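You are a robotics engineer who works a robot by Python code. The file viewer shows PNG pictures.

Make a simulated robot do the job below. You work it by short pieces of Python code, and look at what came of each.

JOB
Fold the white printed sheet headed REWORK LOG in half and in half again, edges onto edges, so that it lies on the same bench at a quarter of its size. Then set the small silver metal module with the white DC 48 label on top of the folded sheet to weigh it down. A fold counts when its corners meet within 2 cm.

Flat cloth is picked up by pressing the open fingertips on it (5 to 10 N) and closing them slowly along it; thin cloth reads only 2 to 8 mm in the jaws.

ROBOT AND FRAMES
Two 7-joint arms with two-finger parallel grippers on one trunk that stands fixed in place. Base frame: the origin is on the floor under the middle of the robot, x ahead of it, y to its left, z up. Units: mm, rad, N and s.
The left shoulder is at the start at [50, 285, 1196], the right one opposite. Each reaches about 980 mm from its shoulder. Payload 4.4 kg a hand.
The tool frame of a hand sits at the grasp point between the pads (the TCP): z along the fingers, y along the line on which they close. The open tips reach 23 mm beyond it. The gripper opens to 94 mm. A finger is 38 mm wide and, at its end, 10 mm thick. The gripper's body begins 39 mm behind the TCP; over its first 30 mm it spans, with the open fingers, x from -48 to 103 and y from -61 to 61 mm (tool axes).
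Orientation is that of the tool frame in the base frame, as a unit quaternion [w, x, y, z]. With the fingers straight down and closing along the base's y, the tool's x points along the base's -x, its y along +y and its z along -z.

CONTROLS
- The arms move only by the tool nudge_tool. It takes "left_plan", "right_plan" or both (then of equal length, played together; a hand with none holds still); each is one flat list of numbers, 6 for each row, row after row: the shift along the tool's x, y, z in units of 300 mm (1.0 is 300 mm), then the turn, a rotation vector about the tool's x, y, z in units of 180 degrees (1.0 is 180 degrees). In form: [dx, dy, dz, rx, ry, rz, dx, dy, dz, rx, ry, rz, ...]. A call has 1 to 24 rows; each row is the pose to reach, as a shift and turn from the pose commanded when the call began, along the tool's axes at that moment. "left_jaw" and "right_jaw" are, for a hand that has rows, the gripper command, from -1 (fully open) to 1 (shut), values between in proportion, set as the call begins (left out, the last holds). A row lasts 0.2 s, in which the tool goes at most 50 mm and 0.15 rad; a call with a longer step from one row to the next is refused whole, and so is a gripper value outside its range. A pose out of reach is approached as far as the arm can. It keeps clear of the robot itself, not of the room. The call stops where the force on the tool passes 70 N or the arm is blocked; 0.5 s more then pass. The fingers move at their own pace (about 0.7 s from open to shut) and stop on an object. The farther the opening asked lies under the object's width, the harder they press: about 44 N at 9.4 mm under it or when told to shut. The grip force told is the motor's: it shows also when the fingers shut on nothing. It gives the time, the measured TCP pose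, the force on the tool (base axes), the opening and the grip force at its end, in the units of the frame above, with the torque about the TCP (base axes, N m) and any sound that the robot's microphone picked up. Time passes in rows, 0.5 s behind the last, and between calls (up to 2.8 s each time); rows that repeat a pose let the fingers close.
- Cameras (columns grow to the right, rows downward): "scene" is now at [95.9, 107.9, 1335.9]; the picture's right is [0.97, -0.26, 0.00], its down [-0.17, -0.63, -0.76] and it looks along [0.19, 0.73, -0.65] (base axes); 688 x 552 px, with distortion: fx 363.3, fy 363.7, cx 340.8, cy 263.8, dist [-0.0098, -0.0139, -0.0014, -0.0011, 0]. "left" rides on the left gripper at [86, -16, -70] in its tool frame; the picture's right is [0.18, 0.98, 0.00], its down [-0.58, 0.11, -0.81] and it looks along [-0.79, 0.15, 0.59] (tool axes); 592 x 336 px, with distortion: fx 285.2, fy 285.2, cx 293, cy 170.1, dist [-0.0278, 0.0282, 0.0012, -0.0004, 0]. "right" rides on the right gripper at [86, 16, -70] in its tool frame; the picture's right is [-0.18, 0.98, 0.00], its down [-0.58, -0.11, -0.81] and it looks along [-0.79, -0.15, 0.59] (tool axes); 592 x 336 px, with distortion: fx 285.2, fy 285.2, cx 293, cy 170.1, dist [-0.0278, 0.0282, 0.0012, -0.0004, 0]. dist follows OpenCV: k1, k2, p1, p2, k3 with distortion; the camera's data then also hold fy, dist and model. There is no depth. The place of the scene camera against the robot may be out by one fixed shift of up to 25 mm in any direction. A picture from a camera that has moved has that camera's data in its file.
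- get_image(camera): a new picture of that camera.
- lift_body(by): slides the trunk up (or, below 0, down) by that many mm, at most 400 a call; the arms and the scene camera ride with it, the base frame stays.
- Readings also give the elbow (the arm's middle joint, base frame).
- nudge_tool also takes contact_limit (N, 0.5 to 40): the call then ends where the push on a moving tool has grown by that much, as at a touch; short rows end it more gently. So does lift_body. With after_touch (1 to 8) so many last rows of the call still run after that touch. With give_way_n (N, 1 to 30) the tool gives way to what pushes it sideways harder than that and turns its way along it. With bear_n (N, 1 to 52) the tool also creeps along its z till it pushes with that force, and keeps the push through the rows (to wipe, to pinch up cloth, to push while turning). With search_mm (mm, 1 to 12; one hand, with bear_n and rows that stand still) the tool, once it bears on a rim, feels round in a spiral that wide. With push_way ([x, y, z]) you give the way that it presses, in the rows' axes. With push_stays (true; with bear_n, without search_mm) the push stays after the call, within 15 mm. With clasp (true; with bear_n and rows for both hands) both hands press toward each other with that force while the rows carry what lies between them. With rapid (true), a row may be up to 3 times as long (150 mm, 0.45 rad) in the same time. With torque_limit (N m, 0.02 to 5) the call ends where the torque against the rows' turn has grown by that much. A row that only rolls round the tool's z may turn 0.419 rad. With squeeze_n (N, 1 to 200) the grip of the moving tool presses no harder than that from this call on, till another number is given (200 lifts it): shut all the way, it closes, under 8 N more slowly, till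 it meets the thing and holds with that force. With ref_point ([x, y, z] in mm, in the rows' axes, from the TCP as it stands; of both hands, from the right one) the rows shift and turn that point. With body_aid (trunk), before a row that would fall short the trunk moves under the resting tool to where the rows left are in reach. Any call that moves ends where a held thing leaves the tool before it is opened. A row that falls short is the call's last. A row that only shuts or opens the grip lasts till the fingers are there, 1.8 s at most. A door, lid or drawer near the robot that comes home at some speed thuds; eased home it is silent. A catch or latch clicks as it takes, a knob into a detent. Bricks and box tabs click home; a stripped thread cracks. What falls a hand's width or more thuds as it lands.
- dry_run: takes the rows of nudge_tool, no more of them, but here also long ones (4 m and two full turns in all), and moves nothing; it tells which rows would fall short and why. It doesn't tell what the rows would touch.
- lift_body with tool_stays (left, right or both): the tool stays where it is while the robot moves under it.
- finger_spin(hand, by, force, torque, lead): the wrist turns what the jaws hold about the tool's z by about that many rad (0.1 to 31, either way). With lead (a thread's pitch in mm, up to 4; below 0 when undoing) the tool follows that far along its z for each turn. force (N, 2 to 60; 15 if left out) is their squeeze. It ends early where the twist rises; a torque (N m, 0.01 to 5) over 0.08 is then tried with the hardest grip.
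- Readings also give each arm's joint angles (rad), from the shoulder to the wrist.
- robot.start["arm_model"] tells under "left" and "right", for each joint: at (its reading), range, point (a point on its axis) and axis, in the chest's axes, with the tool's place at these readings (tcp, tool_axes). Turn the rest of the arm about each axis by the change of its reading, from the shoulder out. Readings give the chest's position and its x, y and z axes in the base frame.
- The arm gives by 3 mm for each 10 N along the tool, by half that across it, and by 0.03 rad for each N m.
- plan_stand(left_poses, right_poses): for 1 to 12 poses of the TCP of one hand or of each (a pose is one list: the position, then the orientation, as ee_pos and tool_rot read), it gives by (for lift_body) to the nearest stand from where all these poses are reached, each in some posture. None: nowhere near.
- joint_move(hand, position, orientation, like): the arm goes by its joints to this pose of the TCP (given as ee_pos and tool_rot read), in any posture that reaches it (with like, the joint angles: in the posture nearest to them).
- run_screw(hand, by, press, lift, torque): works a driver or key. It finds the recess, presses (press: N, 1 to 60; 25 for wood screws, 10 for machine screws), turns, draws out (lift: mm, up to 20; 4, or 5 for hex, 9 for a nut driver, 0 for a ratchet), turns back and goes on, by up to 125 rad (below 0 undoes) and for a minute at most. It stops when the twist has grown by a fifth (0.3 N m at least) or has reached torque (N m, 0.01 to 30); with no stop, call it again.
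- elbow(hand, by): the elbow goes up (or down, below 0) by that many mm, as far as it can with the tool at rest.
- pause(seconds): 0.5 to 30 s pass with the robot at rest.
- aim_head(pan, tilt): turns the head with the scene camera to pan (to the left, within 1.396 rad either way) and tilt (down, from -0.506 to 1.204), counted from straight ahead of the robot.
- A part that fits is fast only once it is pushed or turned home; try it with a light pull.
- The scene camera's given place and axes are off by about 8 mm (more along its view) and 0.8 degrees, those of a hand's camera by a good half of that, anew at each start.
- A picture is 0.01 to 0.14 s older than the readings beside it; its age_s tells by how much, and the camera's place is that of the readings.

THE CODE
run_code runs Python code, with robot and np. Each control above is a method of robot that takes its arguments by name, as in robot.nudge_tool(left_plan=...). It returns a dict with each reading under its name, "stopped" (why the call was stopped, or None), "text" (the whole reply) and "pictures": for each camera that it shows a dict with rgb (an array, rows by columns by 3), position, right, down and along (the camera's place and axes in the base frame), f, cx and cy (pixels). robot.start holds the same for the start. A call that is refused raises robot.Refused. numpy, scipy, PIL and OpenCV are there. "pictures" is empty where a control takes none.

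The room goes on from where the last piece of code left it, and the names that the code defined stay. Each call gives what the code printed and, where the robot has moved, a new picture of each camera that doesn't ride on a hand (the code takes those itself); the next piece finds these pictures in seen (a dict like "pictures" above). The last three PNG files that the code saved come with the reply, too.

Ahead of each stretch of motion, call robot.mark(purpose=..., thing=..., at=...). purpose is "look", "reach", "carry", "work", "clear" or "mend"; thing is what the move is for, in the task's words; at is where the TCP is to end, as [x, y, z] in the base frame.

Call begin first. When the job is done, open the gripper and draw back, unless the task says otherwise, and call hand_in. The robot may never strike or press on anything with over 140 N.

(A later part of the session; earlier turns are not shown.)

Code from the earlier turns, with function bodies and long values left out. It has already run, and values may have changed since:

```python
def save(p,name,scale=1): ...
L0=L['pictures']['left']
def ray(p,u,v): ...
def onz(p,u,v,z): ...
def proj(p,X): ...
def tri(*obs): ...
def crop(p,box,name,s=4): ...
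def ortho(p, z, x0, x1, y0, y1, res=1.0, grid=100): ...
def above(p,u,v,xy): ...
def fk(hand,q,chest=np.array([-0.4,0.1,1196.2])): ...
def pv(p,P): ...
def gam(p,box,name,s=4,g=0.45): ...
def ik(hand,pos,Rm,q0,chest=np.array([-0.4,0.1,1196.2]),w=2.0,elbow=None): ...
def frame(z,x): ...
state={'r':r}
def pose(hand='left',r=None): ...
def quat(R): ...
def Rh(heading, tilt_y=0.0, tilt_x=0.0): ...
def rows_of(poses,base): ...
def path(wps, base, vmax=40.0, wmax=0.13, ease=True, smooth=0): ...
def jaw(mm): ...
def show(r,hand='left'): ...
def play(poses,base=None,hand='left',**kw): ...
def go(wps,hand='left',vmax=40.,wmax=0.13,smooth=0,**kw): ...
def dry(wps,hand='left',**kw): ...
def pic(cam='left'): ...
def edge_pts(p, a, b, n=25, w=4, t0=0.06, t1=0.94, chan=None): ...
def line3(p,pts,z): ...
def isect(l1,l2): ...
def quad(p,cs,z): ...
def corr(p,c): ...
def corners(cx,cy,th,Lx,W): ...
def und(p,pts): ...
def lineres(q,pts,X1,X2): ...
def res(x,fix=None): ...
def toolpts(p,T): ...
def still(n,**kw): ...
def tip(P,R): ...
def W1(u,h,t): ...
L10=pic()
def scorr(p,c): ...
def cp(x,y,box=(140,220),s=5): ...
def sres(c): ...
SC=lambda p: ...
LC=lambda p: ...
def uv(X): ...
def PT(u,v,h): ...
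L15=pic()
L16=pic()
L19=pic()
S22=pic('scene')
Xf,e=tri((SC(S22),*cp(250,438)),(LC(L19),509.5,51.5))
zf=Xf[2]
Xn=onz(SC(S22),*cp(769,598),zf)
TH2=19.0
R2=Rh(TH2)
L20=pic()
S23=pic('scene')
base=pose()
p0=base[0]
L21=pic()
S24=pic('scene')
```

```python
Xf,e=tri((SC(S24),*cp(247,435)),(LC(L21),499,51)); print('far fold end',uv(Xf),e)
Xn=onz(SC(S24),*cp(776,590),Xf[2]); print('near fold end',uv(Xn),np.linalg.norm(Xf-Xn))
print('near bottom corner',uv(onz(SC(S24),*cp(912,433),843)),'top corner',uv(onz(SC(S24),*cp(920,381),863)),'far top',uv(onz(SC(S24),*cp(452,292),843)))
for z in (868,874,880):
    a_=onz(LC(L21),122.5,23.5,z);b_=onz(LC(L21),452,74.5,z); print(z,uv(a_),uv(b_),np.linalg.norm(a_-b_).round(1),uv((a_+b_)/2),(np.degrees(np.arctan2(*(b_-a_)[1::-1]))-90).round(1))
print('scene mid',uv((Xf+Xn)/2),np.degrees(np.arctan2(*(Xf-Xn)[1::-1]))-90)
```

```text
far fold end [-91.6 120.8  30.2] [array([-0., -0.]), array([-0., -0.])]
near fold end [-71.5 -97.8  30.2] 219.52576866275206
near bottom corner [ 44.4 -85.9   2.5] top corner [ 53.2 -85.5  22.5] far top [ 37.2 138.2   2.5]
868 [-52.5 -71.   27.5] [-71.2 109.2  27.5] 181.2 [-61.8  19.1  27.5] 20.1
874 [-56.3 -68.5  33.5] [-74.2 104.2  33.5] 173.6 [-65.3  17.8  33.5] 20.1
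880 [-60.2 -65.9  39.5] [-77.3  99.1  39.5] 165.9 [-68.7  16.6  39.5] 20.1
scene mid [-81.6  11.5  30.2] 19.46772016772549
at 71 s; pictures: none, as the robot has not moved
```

```python
TH2=19.7; R3=Rh(TH2,tilt_y=10)
def CP(u,v,h,R): return (PT(u,v,h)-R@np.array([-19,0,23.]),R)
robot.mark(purpose='work',thing='REWORK LOG sheet: second fold',at=[float(x) for x in CP(-46,16.8,0,R3)[0]])
base=pose()
play(path([CP(-46,16.8,46,R3),CP(-46,16.8,7,R3)],base,vmax=14,wmax=0.08,smooth=1),base,left_jaw=-1)
play([CP(-46,16.8,h,R3) for h in np.arange(5,-7,-1.5)],contact_limit=4)
still(3,bear_n=16)
L22=pic(); save(L22,'l22.png',2); S25=pic('scene'); crop(S25,(140,220,360,400),'a.png',5)
p,R=pose(); print(uv(p+R@np.array([-19,0,23.])))
```

```text
t 73.3 stopped None pos [385.4, 539.8, 875.5] F [-0.5, 0.0, -0.1] T [0.0, -0.04, -0.04] open 93.9 grip 0.2 elbow [68.1, 703.5, 1161.9] q [1.028, 1.571, -1.389, 2.023, 1.536, -1.372, 0.787] chest z 1170.8
  > left joints allow a turn about the tool's z of: [3.665, -2.094]
t 75.1 stopped stopped in row 6 (left hand): the force on the tool changed by as much as was asked; the commanded pose now lies on the row's line, as far along as the tool got pos [387.0, 538.6, 867.9] F [-0.1, 0.8, 0.1] T [-0.01, -0.01, 0.01] open 93.9 grip 0.1 elbow [70.7, 703.9, 1160.9] q [1.018, 1.56, -1.395, 2.014, 1.527, -1.354, 0.787] chest z 1170.7
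  > left joints allow a turn about the tool's z of: [3.665, -2.094]
  > stopped in row 6 (left hand): the force on the tool changed by as much as was asked; the commanded pose now lies on the row's line, as far along as the tool got
t 76.2 stopped None pos [387.4, 538.8, 866.8] F [0.5, -0.6, 17.1] T [0.06, -0.24, 0.03] open 93.8 grip 0.0 elbow [68.8, 706.2, 1164.1] q [1.012, 1.562, -1.395, 2.016, 1.518, -1.342, 0.791] chest z 1172.3
  > left joints allow a turn about the tool's z of: [3.665, -2.094]
[-45.4  16.2   0.5]
at 76 s; pictures: scene, l22.png, a.png
```

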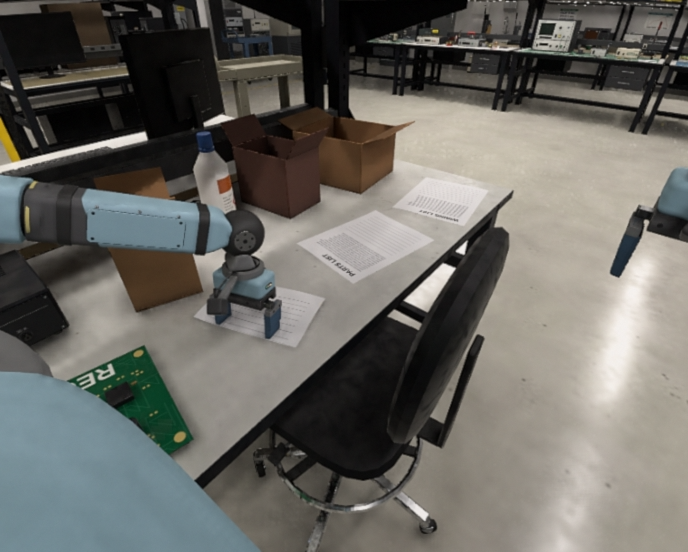

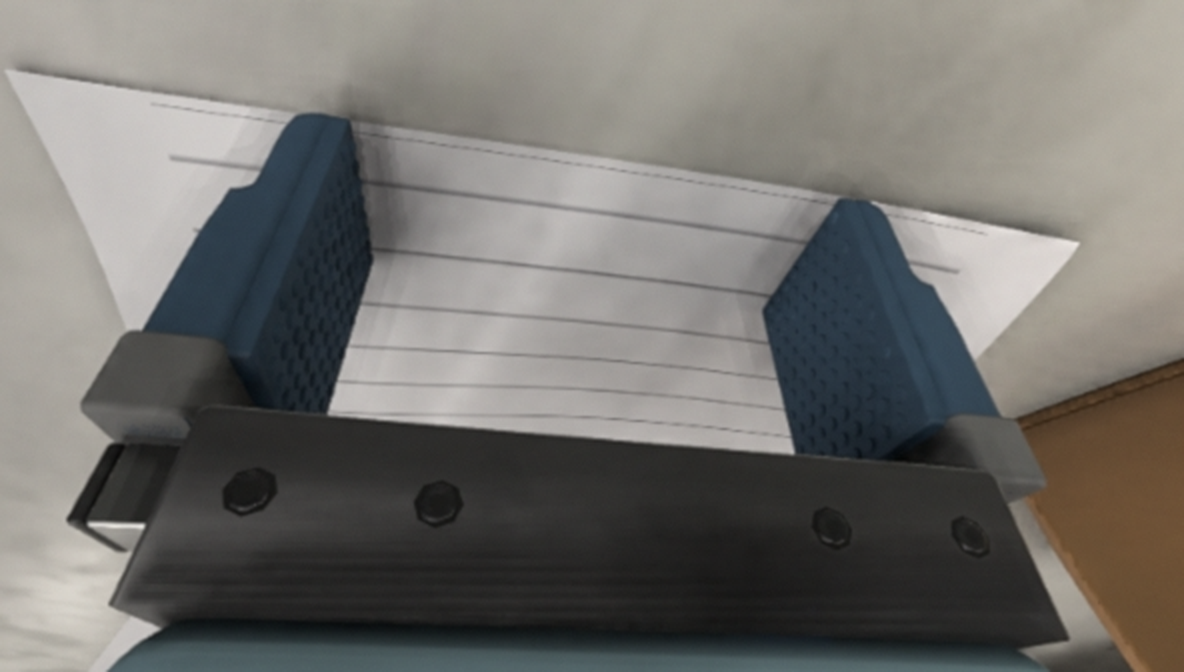

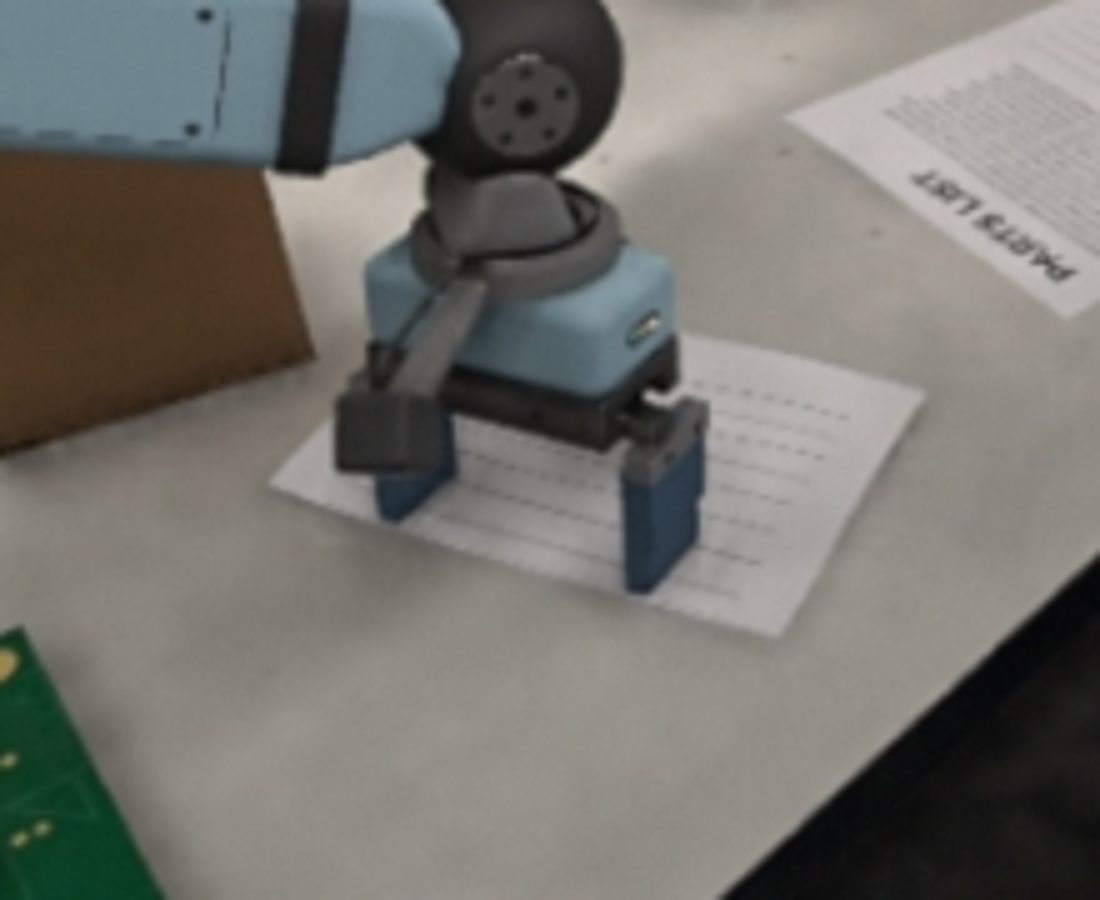

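```python
still(2,bear_n=22)
still(3,bear_n=22,squeeze_n=30,left_jaw=jaw(80))
L23=pic(); save(L23,'l23.png',2); S26=pic('scene'); crop(S26,(140,220,360,400),'a.png',5)
```

```text
t 76.9 stopped None pos [387.4, 538.7, 866.7] F [-0.6, 1.5, 20.5] T [0.1, -0.31, 0.07] open 93.8 grip 0.1 elbow [69.4, 705.7, 1163.0] q [1.011, 1.562, -1.395, 2.016, 1.515, -1.337, 0.791] chest z 1172.2
  > left joints allow a turn about the tool's z of: [3.665, -2.094]
t 78.5 stopped None pos [387.4, 538.5, 866.6] F [-0.2, 0.6, 22.2] T [0.03, -0.37, -0.02] open 81.1 grip 3.8 elbow [69.4, 705.7, 1163.0] q [1.009, 1.564, -1.393, 2.018, 1.511, -1.333, 0.794] chest z 1171.8
  > left joints allow a turn about the tool's z of: [3.665, -2.094]
at 79 s; pictures: scene, l23.png, a.png
```

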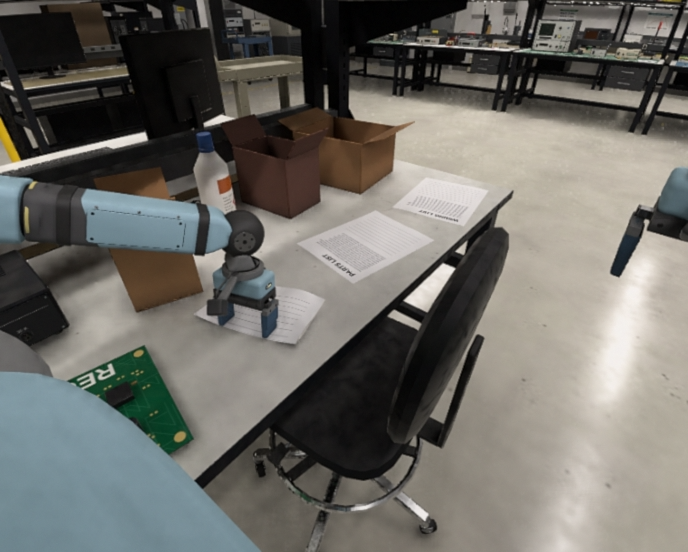

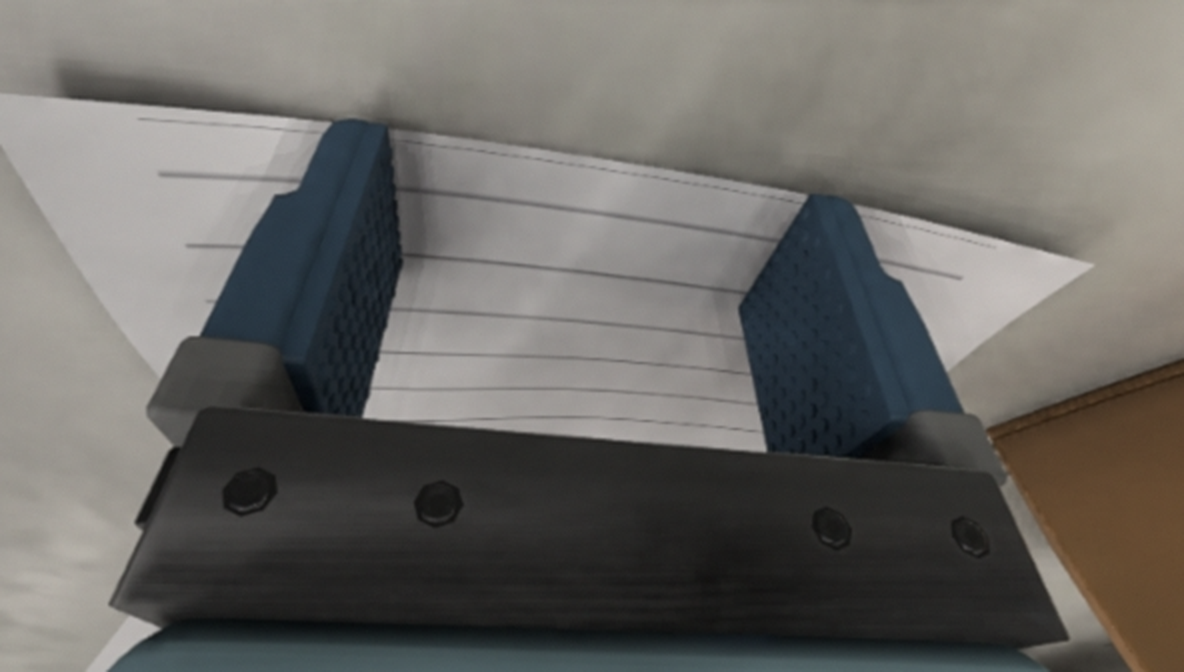

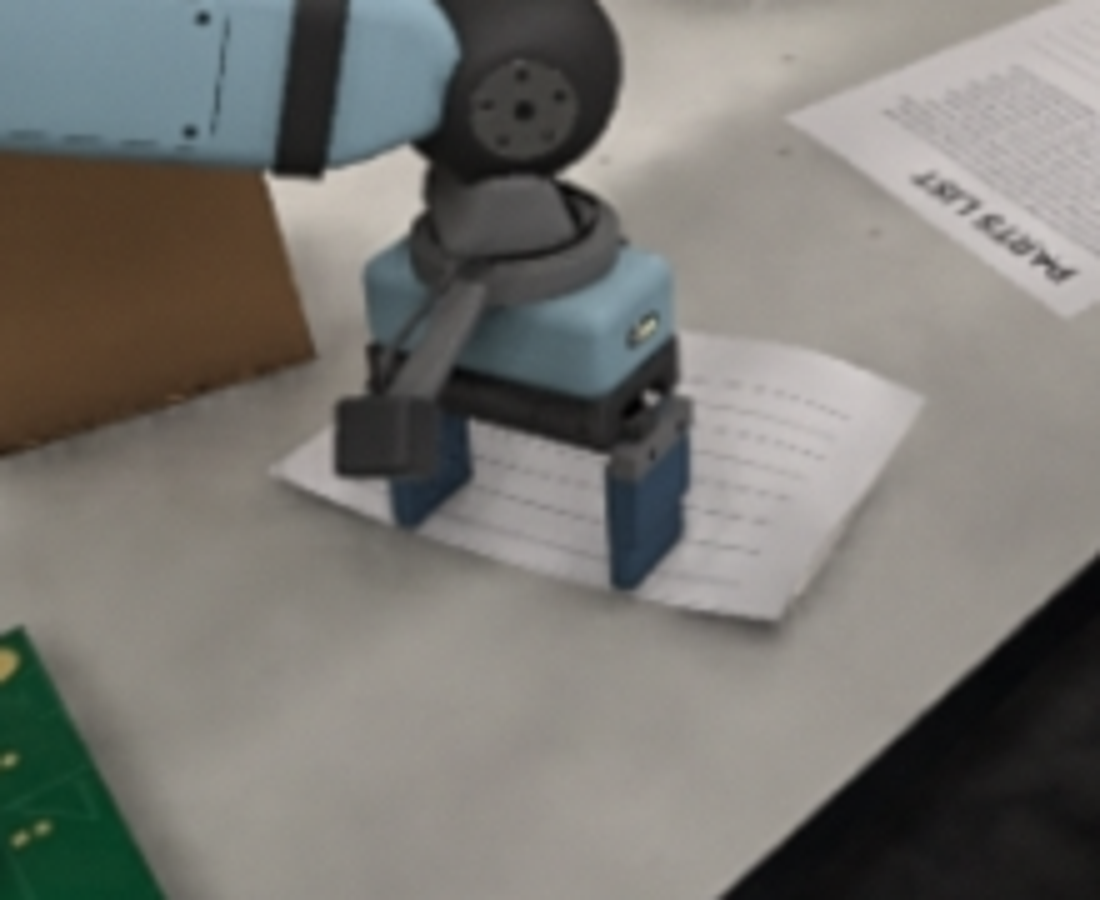

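```python
for nm,p,a_,b_ in (('L0',L0,(216.5,5),(221,205)),('L10',L10,(60,2),(84,140)),('L15',L15,(2,80),(50,190)),('L19',L19,(2,95),(32,168)),('L21',L21,(11,155),(40,228))):
    e=edge_pts(p,a_,b_,w=4,chan=lambda im:im.mean(2)); c,d=line3(LC(p),e,840.8); print(nm,c,np.degrees(np.arctan(d[1]/d[0])).round(2),'y at x=380',(c[1]+(380-c[0])*d[1]/d[0]).round(1))
e=edge_pts(S26,(200,470),(480,217),w=4,chan=lambda im:im.mean(2)); c,d=line3(SC(S26),e,840.8); print('scene',c,np.degrees(np.arctan(d[1]/d[0])).round(2),(c[1]+(380-c[0])*d[1]/d[0]).round(1))
p,R=L22['tool']
for z in (843,845,847):
    a_=onz(LC(L22),3,35,z);b_=onz(LC(L22),539.5,121,z); print(z,R.T@(a_-p),R.T@(b_-p),np.linalg.norm(a_-b_).round(1),(np.degrees(np.arctan2(*(b_-a_)[1::-1]))-90).round(1))
print(np.degrees(np.arctan2(R[1,1],R[0,1]))-90)
crop(S26,(180,330,330,500),'a.png',6)
```

```text
L0 [656.69 370.72] -0.69 y at x=380 374.0
L10 [480.12 373.32] -0.2 y at x=380 373.7
L15 [507.6  373.68] -0.11 y at x=380 373.9
L19 [561.05 371.23] -0.25 y at x=380 372.0
L21 [696.68 373.11] 0.0 y at x=380 373.1
scene [516.07 371.62] 0.22 371.1
843 [  13.31 -105.88   26.12] [ 13.25 113.64  26.48] 219.5 19.6
845 [  14.63 -104.21   24.31] [ 14.57 111.19  24.66] 215.4 19.6
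847 [  15.96 -102.55   22.5 ] [ 15.9  108.74  22.85] 211.3 19.6
19.63518544920369
at 79 s; pictures: a.png
```

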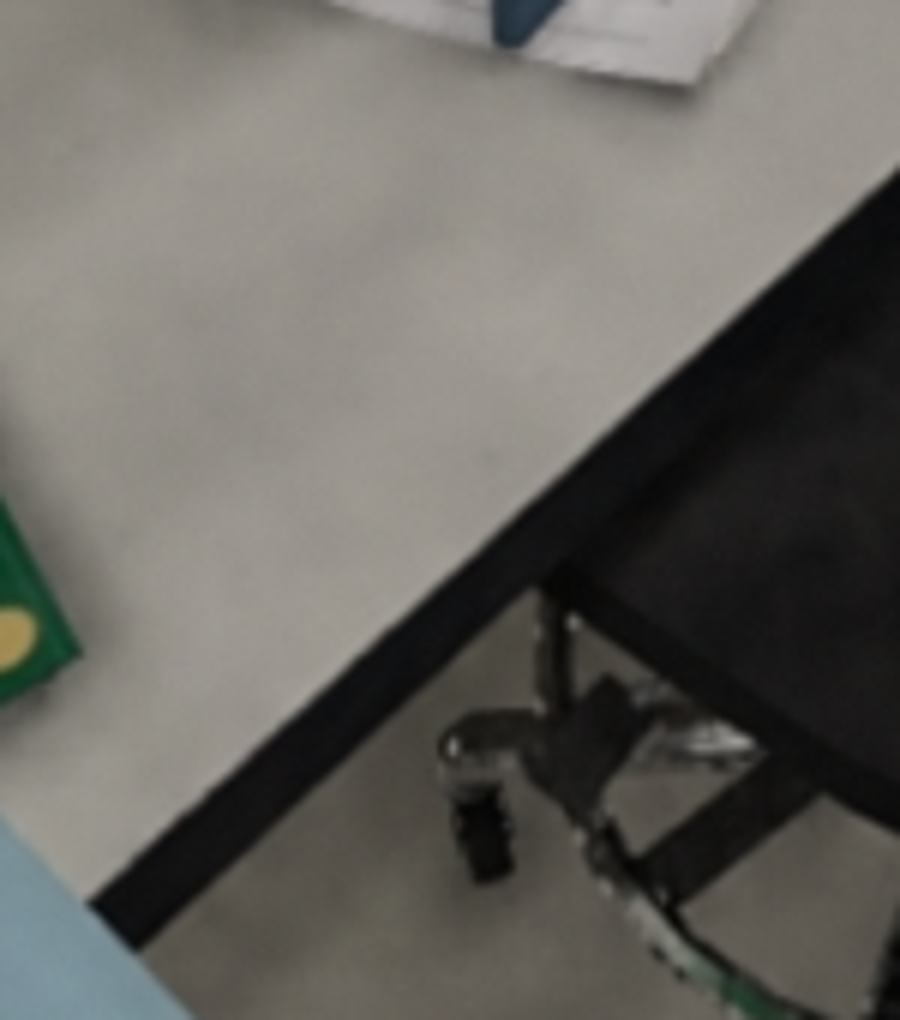

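```python
base=pose(); p,R=base
c0=p+R@np.array([-19,0,23.]); hc=c0[2]
def CPW(P,R): return (np.array(P,float)-R@np.array([-19,0,23.]),R)
wps=[CPW(c0+[0,-12,0],Rh(18,tilt_y=1)),CPW([388,450,hc],Rh(2,tilt_y=1)),CPW([385,400.5,hc],Rh(0,tilt_y=1))]
robot.mark(purpose='work',thing='REWORK LOG sheet: slide to the bench edge for the second fold',at=[float(x) for x in wps[-1][0]])
ps=[base]+path(wps,base,vmax=12,wmax=0.06,smooth=1)
print(len(ps))
play(ps,base,bear_n=8)
L24=pic(); save(L24,'l24.png',2); S27=pic('scene'); crop(S27,(200,280,420,460),'a.png',5)
```

```text
16
t 82.3 stopped None pos [366.6, 401.7, 864.4] F [-0.6, 2.3, 7.9] T [0.13, -0.11, 0.02] open 80.2 grip 1.2 elbow [122.0, 697.3, 1125.1] q [0.963, 1.415, -1.377, 2.3, 1.25, -1.351, 0.913] chest z 1171.8
  > left joints allow a turn about the tool's z of: [3.84, -2.094]
at 82 s; pictures: scene, l24.png, a.png
```

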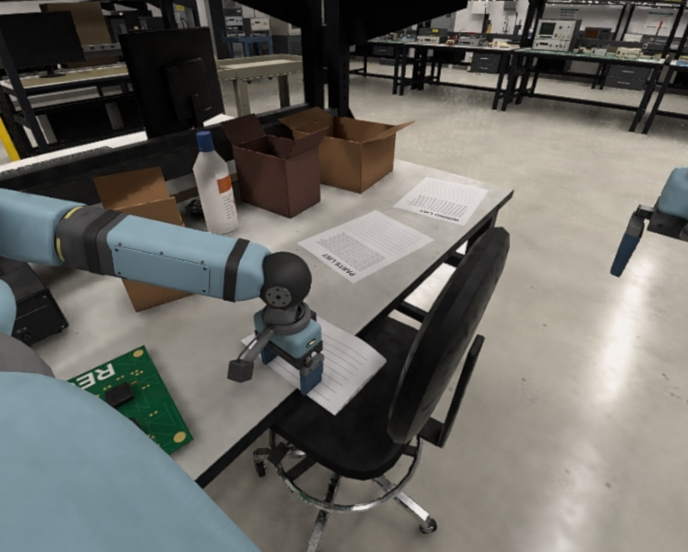

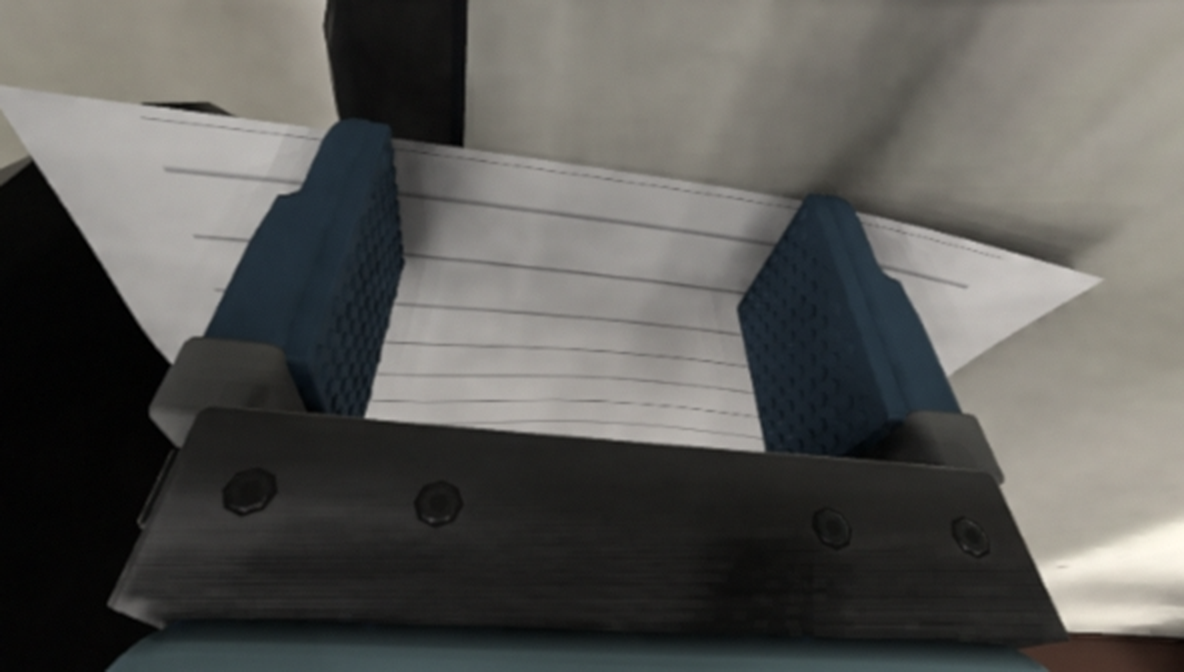

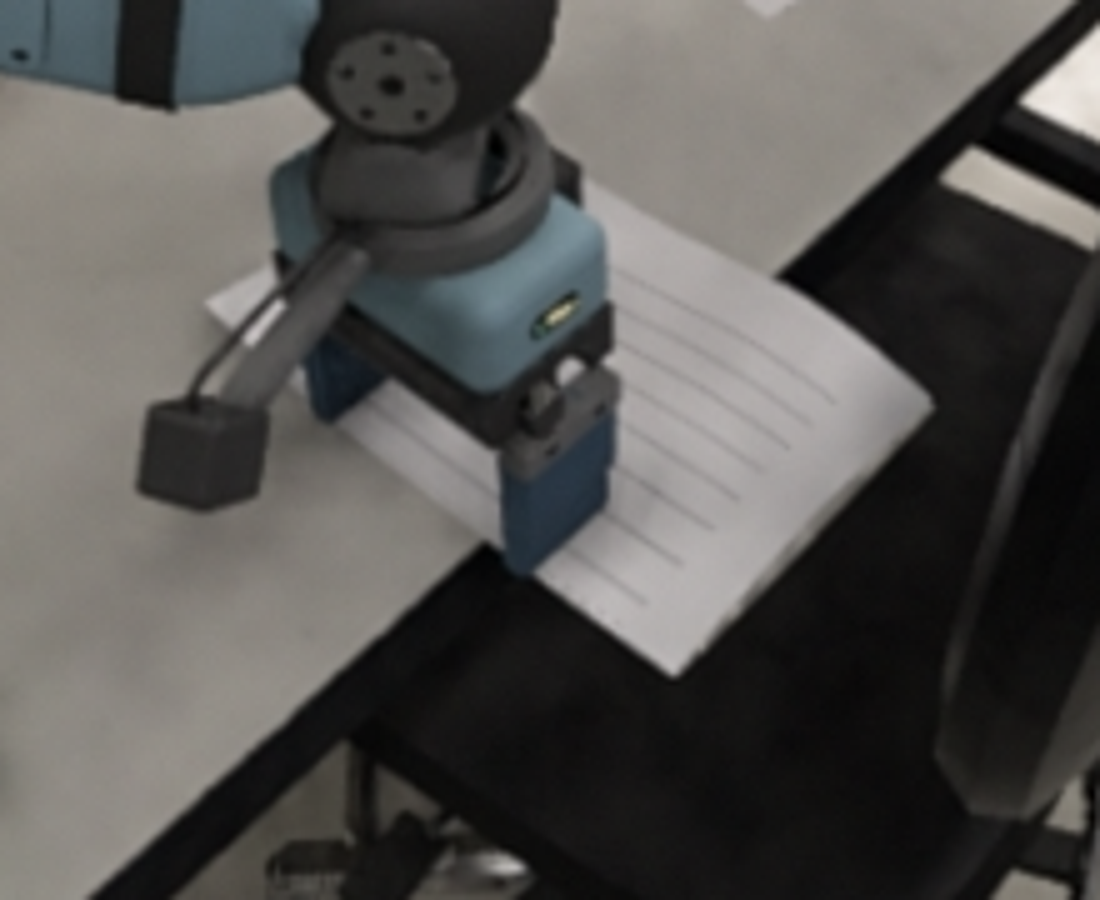

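```python
def about(base,pt,Rn,shift=(0,0,0)):
    p,R=base; c=p+R@np.array(pt,float); return (c+np.array(shift,float)-Rn@np.array(pt,float),Rn)
base=pose()
robot.mark(purpose='work',thing='REWORK LOG sheet: second fold',at=[367,400,862])
# tilt_x<0: fingers point toward +y, near (-y) fingertip sinks
Rn=Rh(0,tilt_x=-4,tilt_y=1); print(Rn[:,2], (Rn@np.array([0,-80,0]))[2])
```

```text
[-0.02  0.07 -1.  ] -5.580517899530024
at 82 s; pictures: none, as the robot has not moved
```

```python
end=about(base,[0,40,23],Rn,[0,1,0])
play(path([end],base,vmax=2,wmax=0.018)+[end],base,bear_n=12)
L25=pic(); save(L25,'l25.png',2); S28=pic('scene'); crop(S28,(200,280,420,460),'a.png',5)
def tips():
    p,R=pose(); g=state['r']['left_opening']; return 'near',(p+R@[0,-g/2,23]).round(1),'far',(p+R@[0,g/2,23]).round(1)
print(tips())
```

```text
t 83.8 stopped stopped in row 5 (left hand): the held thing left the tool; the commanded pose is now the measured one pos [366.2, 400.4, 863.8] F [0.2, 1.1, 4.4] T [0.01, -0.09, -0.02] open 79.9 grip 0.0 elbow [124.5, 697.1, 1125.8] q [0.96, 1.408, -1.377, 2.313, 1.208, -1.367, 0.939] chest z 1171.6
  > left joints allow a turn about the tool's z of: [3.84, -2.094]
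  > stopped in row 5 (left hand): the held thing left the tool; the commanded pose is now the measured one
('near', array([366.1, 361.2, 839.6]), 'far', array([365.9, 441. , 842. ]))
at 84 s; pictures: scene, l25.png, a.png
```

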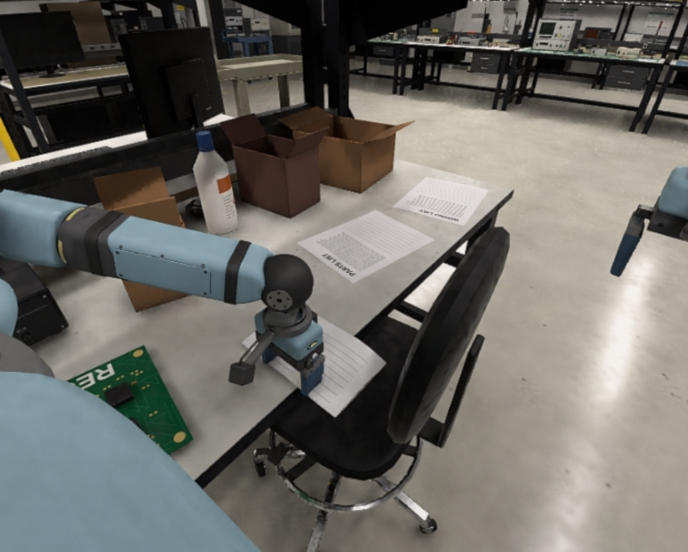

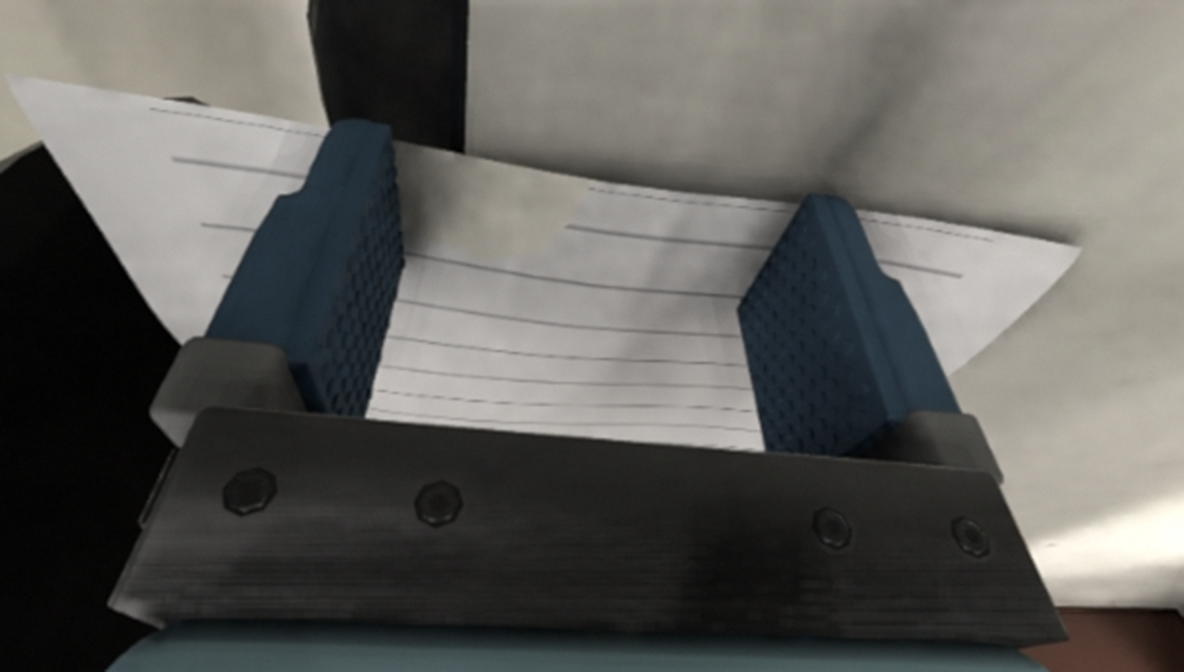

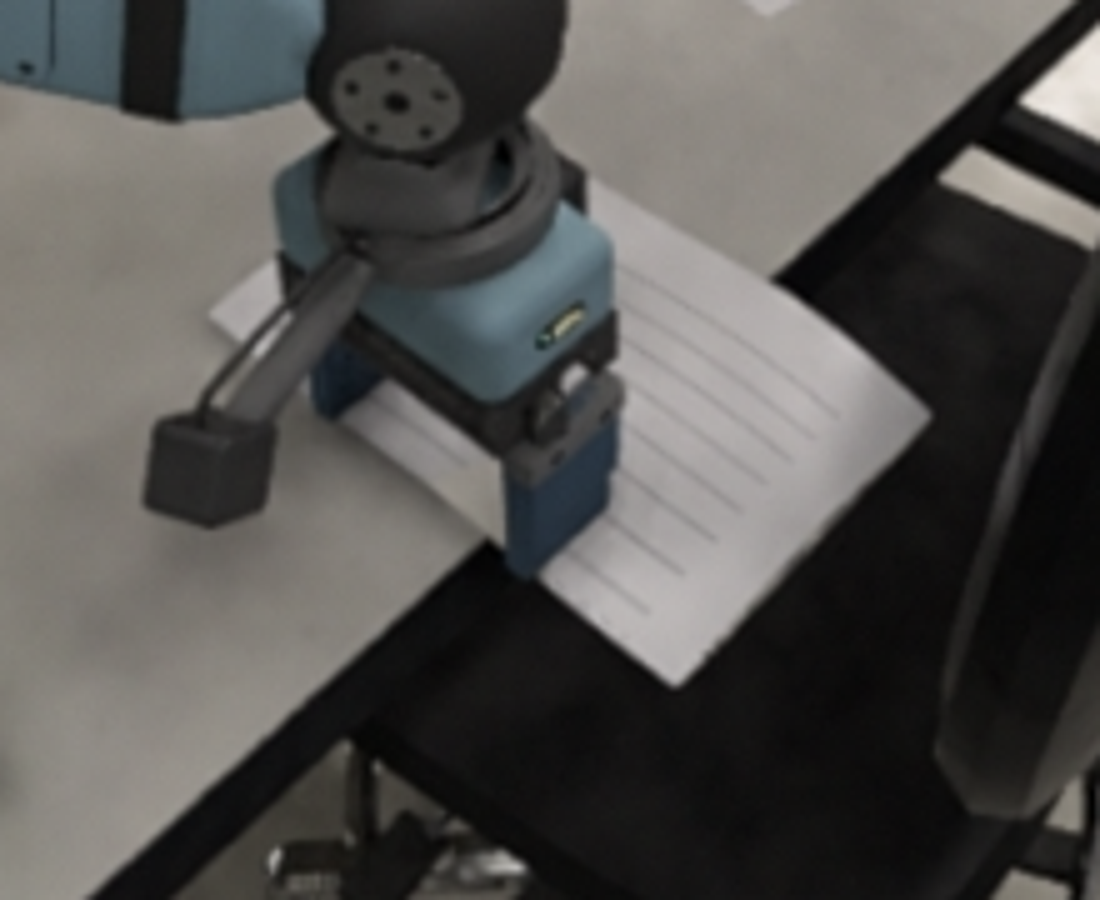

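```python
still(4,bear_n=8,squeeze_n=12,left_jaw=jaw(70))
L26=pic(); save(L26,'l26.png',2); S29=pic('scene'); crop(S29,(200,280,420,460),'a.png',5)
print(tips())
```

```text
t 85.7 stopped None pos [367.3, 399.0, 864.3] F [0.8, -1.4, 7.4] T [-0.07, -0.16, 0.02] open 70.2 grip 3.2 elbow [124.5, 697.1, 1125.8] q [0.96, 1.408, -1.375, 2.311, 1.211, -1.367, 0.935] chest z 1171.8
  > left joints allow a turn about the tool's z of: [3.84, -2.094]
('near', array([367. , 364.5, 840.4]), 'far', array([367. , 434.7, 842.2]))
at 86 s; pictures: scene, l26.png, a.png
```

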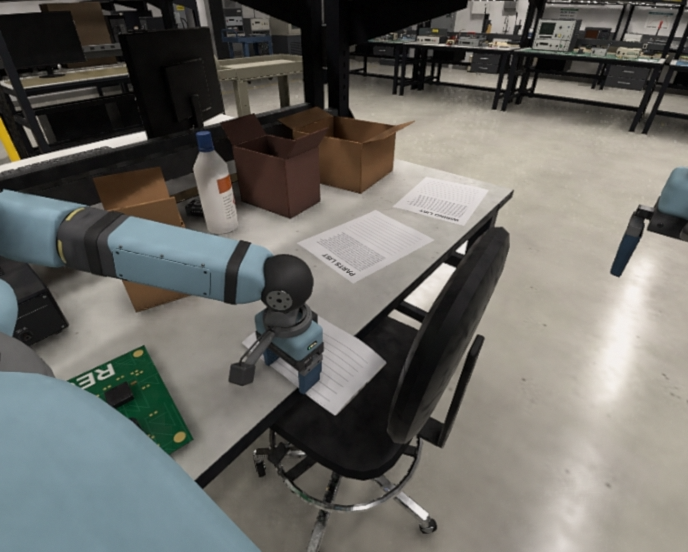

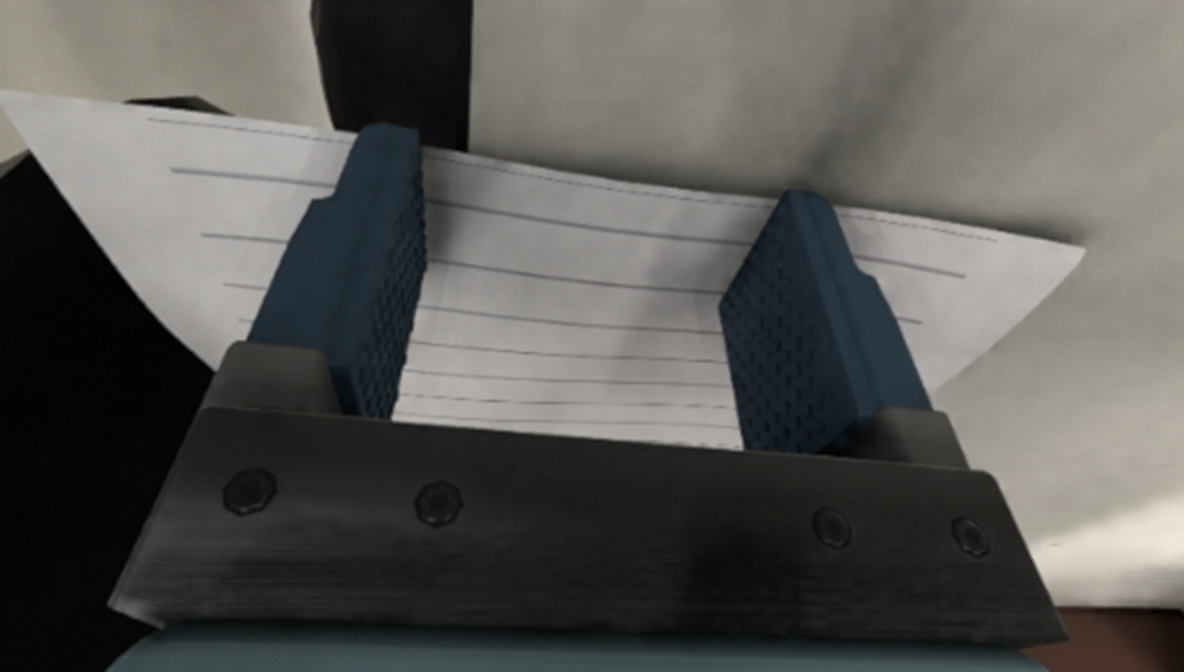

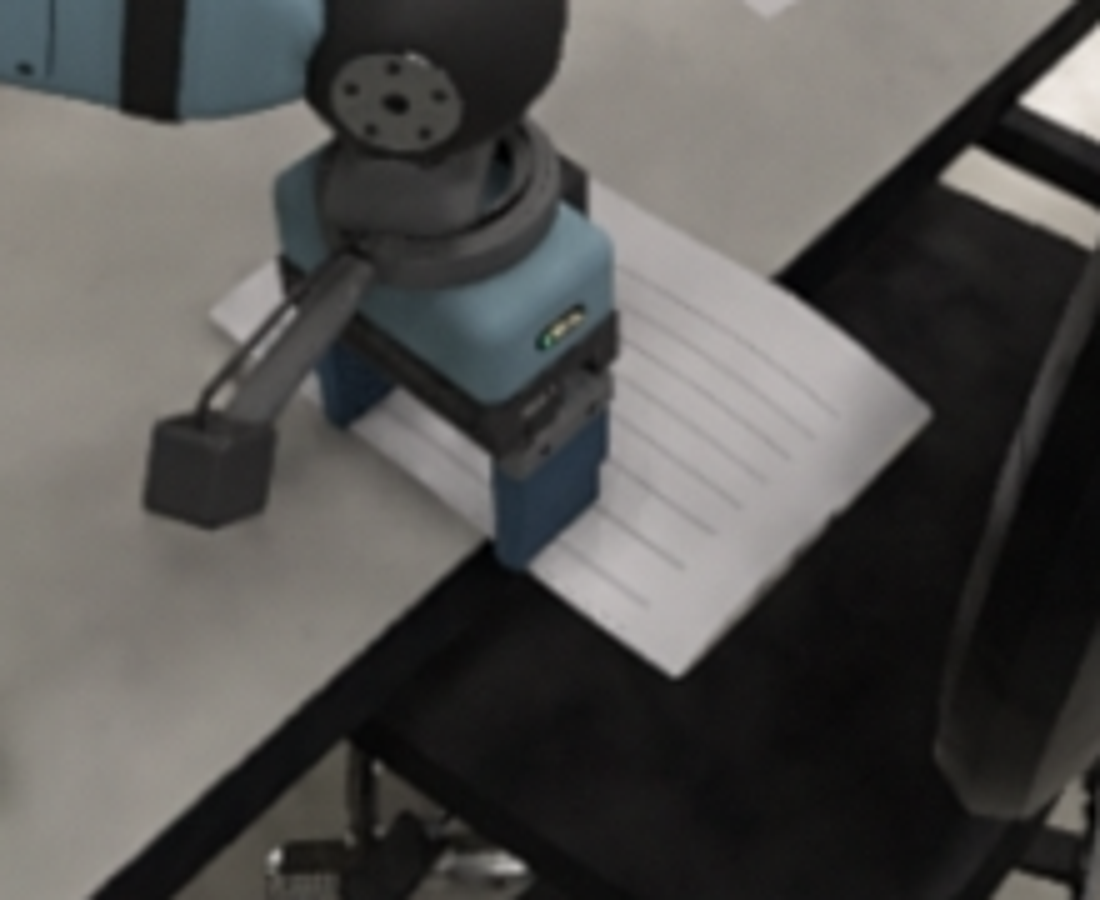

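```python
def mid_from_line(P,a,b):
    # second ruled line, both ends; height from its known length
    q=LC(P); from scipy.optimize import brentq
    z=brentq(lambda z:np.linalg.norm(onz(q,*a,z)-onz(q,*b,z))-LL,820,890); A_,B_=onz(q,*a,z),onz(q,*b,z)
    return round(z,1),A_.round(1),B_.round(1),((A_+B_)/2).round(1)
LL=np.linalg.norm(onz(LC(L16),66,68,843.3)-onz(LC(L16),482.5,126,843.3)); print(LL)
print('L22',mid_from_line(L22,(85,78.5),(479.5,135.5)),L22['tool'][0])
print('L24',mid_from_line(L24,(82.5,84.5),(483.5,143.5)),L24['tool'][0])
print('L26',mid_from_line(L26,(86,85),(482.5,138)),L26['tool'][0])
for z in (843,846,849): print(onz(LC(L26),542,124,z), onz(SC(S29),*cp(208,317,(200,280)),z), onz(SC(S29),*cp(677,680,(200,280)),z))
```

```text
169.179190953354
L22 (846.8, array([407.9, 459. , 846.8]), array([351.2, 618.3, 846.8]), array([379.5, 538.7, 846.8])) [387.4 538.8 866.8]
L24 (847.4, array([360.5, 319.8, 847.4]), array([361.9, 489. , 847.4]), array([361.2, 404.4, 847.4])) [366.6 401.7 864.4]
L26 (846.0, array([360.8, 320.2, 846. ]), array([363.3, 489.4, 846. ]), array([362. , 404.8, 846. ])) [367.3 399.  864.3]
[353.07 514.02 843.  ] [351.09 510.63 843.  ] [352.29 292.5  843.  ]
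[350.79 509.67 846.  ] [349.7  508.02 846.  ] [350.9  291.24 846.  ]
[348.51 505.31 849.  ] [348.32 505.4  849.  ] [349.51 289.98 849.  ]
at 86 s; pictures: none, as the robot has not moved
```

```python
robot.mark(purpose='mend',thing='REWORK LOG sheet: reseat the fingertips',at=[367,419,865])
base=pose(); p,R=base
play(path([(p+[0,6,1.2],R),(p+[0,20,1.2],R)],base,vmax=5),base,bear_n=7)
print(tips())
La=pic(); print(mid_from_line(La,(86,85),(482.5,138)))
still(3,bear_n=7,left_jaw=jaw(86))
print(tips())
L27=pic(); save(La,'la.png',2); save(L27,'l27.png',2)
```

```text
t 86.8 stopped stopped in row 4 (left hand): the held thing left the tool; the commanded pose is now the measured one pos [368.6, 405.2, 865.6] F [0.6, -0.6, 0.7] T [-0.05, -0.03, 0.03] open 69.7 grip 0.0 elbow [118.1, 697.5, 1129.6] q [0.958, 1.424, -1.37, 2.304, 1.225, -1.354, 0.913] chest z 1171.9
  > left joints allow a turn about the tool's z of: [3.84, -2.094]
  > stopped in row 4 (left hand): the held thing left the tool; the commanded pose is now the measured one
('near', array([368.2, 370.8, 841.9]), 'far', array([368.4, 440.5, 843.3]))
(846.4, array([362.7, 326.8, 846.4]), array([364.4, 496. , 846.4]), array([363.5, 411.4, 846.4]))
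t 88.5 stopped None pos [369.0, 406.2, 865.0] F [1.0, -0.1, 7.3] T [0.02, -0.15, -0.02] open 85.6 grip 0.2 elbow [118.7, 698.2, 1130.5] q [0.953, 1.424, -1.372, 2.304, 1.216, -1.349, 0.915] chest z 1172.1
  > left joints allow a turn about the tool's z of: [3.84, -2.094]
('near', array([368.7, 364. , 841. ]), 'far', array([369. , 449.5, 843. ]))
at 89 s; pictures: scene, la.png, l27.png
```

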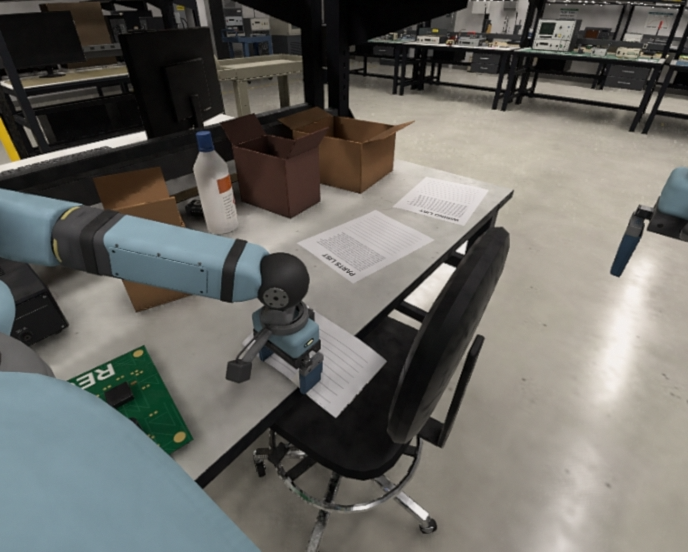

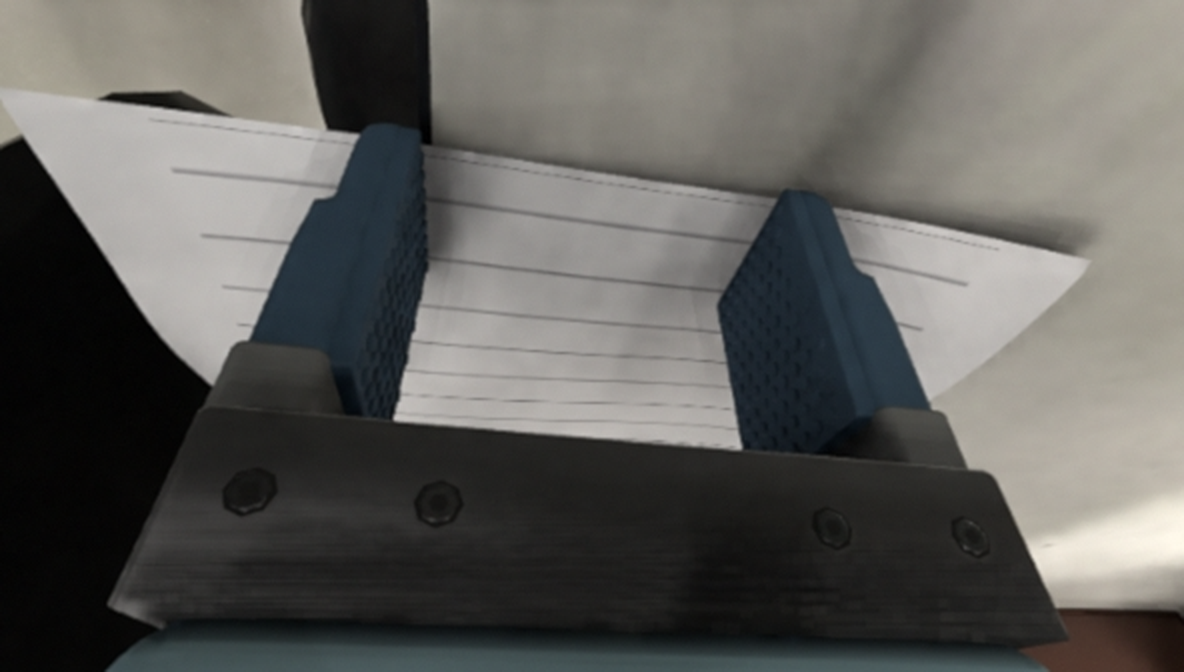

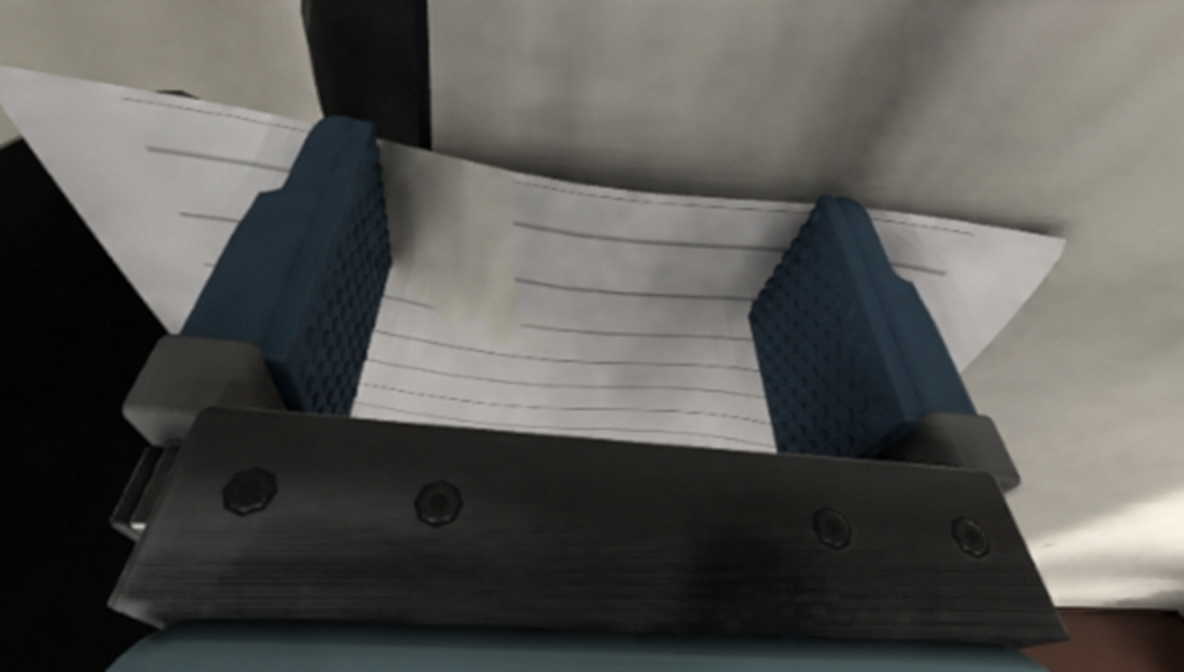

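```python
print('L27',mid_from_line(L27,(74,74.5),(472.5,136.5)),L27['tool'][0])
S30=pic('scene'); crop(S30,(200,280,420,460),'a.png',5)
for z in (843,846,849): print(onz(LC(L27),532.5,119.5,z))
```

```text
L27 (843.0, array([359.7, 323.1, 843. ]), array([365.9, 492.1, 843. ]), array([362.8, 407.6, 843. ])) [369.  406.2 865. ]
[351.48 511.32 843.  ]
[349.25 507.2  846.  ]
[347.02 503.09 849.  ]
at 89 s; pictures: a.png
```

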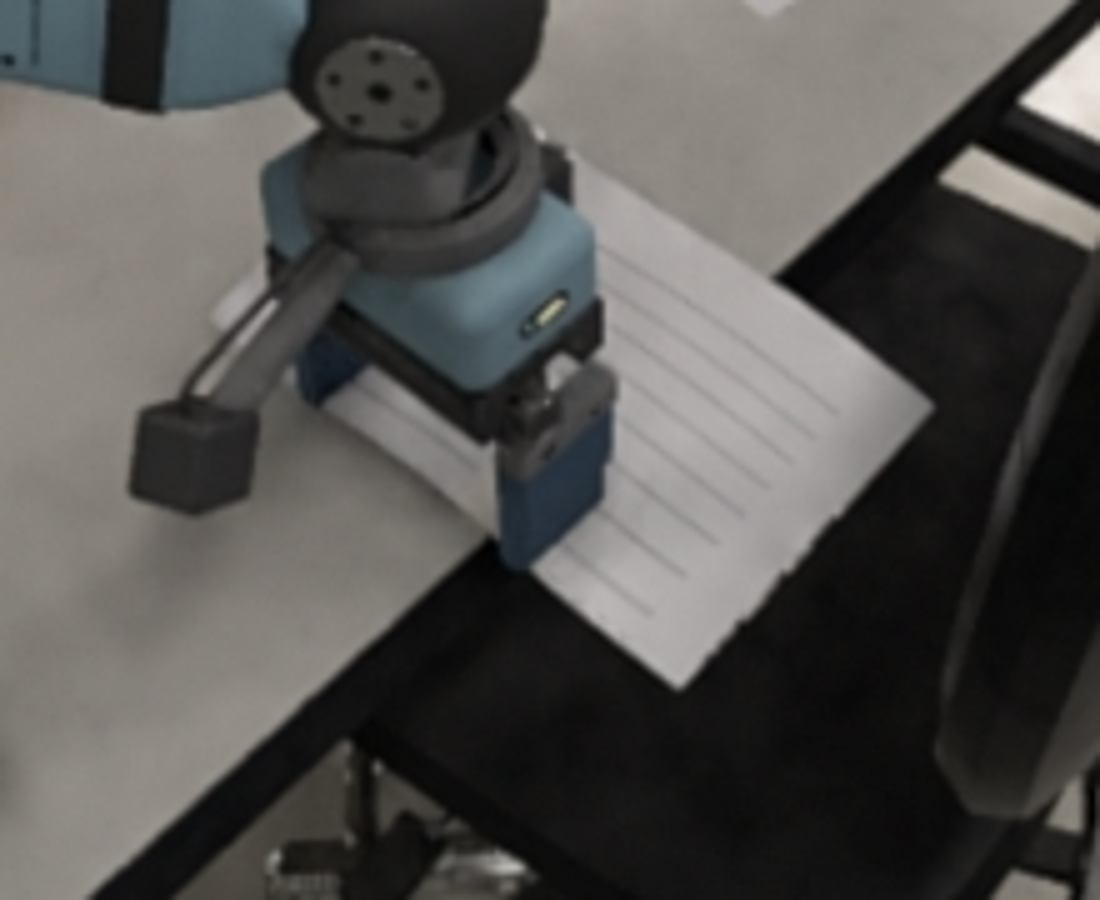

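```python
robot.mark(purpose='work',thing='REWORK LOG sheet: second fold',at=[369,404,863])
still(3,bear_n=26); print(tips())
La=pic(); save(La,'la.png',2)
base=pose(); p,R=base
play([(p+[0,-1.5,0],R),(p+[0,-2.5,0],R),(p+[0,-2.5,0],R),(p+[0,-2.5,0],R)],base,bear_n=28,squeeze_n=22,left_jaw=jaw(72))
print(tips())
L28=pic(); save(L28,'l28.png',2); S31=pic('scene'); crop(S31,(200,280,420,460),'a.png',5)
```

```text
t 89.6 stopped None pos [369.0, 405.8, 864.7] F [-1.9, 1.5, 24.5] T [0.03, -0.34, -0.06] open 85.5 grip 0.1 elbow [118.7, 698.2, 1130.5] q [0.949, 1.424, -1.372, 2.304, 1.203, -1.342, 0.918] chest z 1172.5
  > left joints allow a turn about the tool's z of: [3.84, -2.094]
('near', array([369.1, 363.6, 840.7]), 'far', array([369.2, 449.1, 842.7]))
t 90.7 stopped None pos [369.8, 403.1, 864.3] F [0.4, 1.3, 29.8] T [0.61, -0.38, 0.01] open 74.4 grip 8.8 elbow [120.6, 696.3, 1124.4] q [0.949, 1.41, -1.372, 2.311, 1.18, -1.368, 0.941] chest z 1172.4
  > left joints allow a turn about the tool's z of: [3.84, -2.094]
('near', array([370. , 367. , 839.5]), 'far', array([370. , 441.4, 843.1]))
at 91 s; pictures: scene, la.png, l28.png, a.png
```

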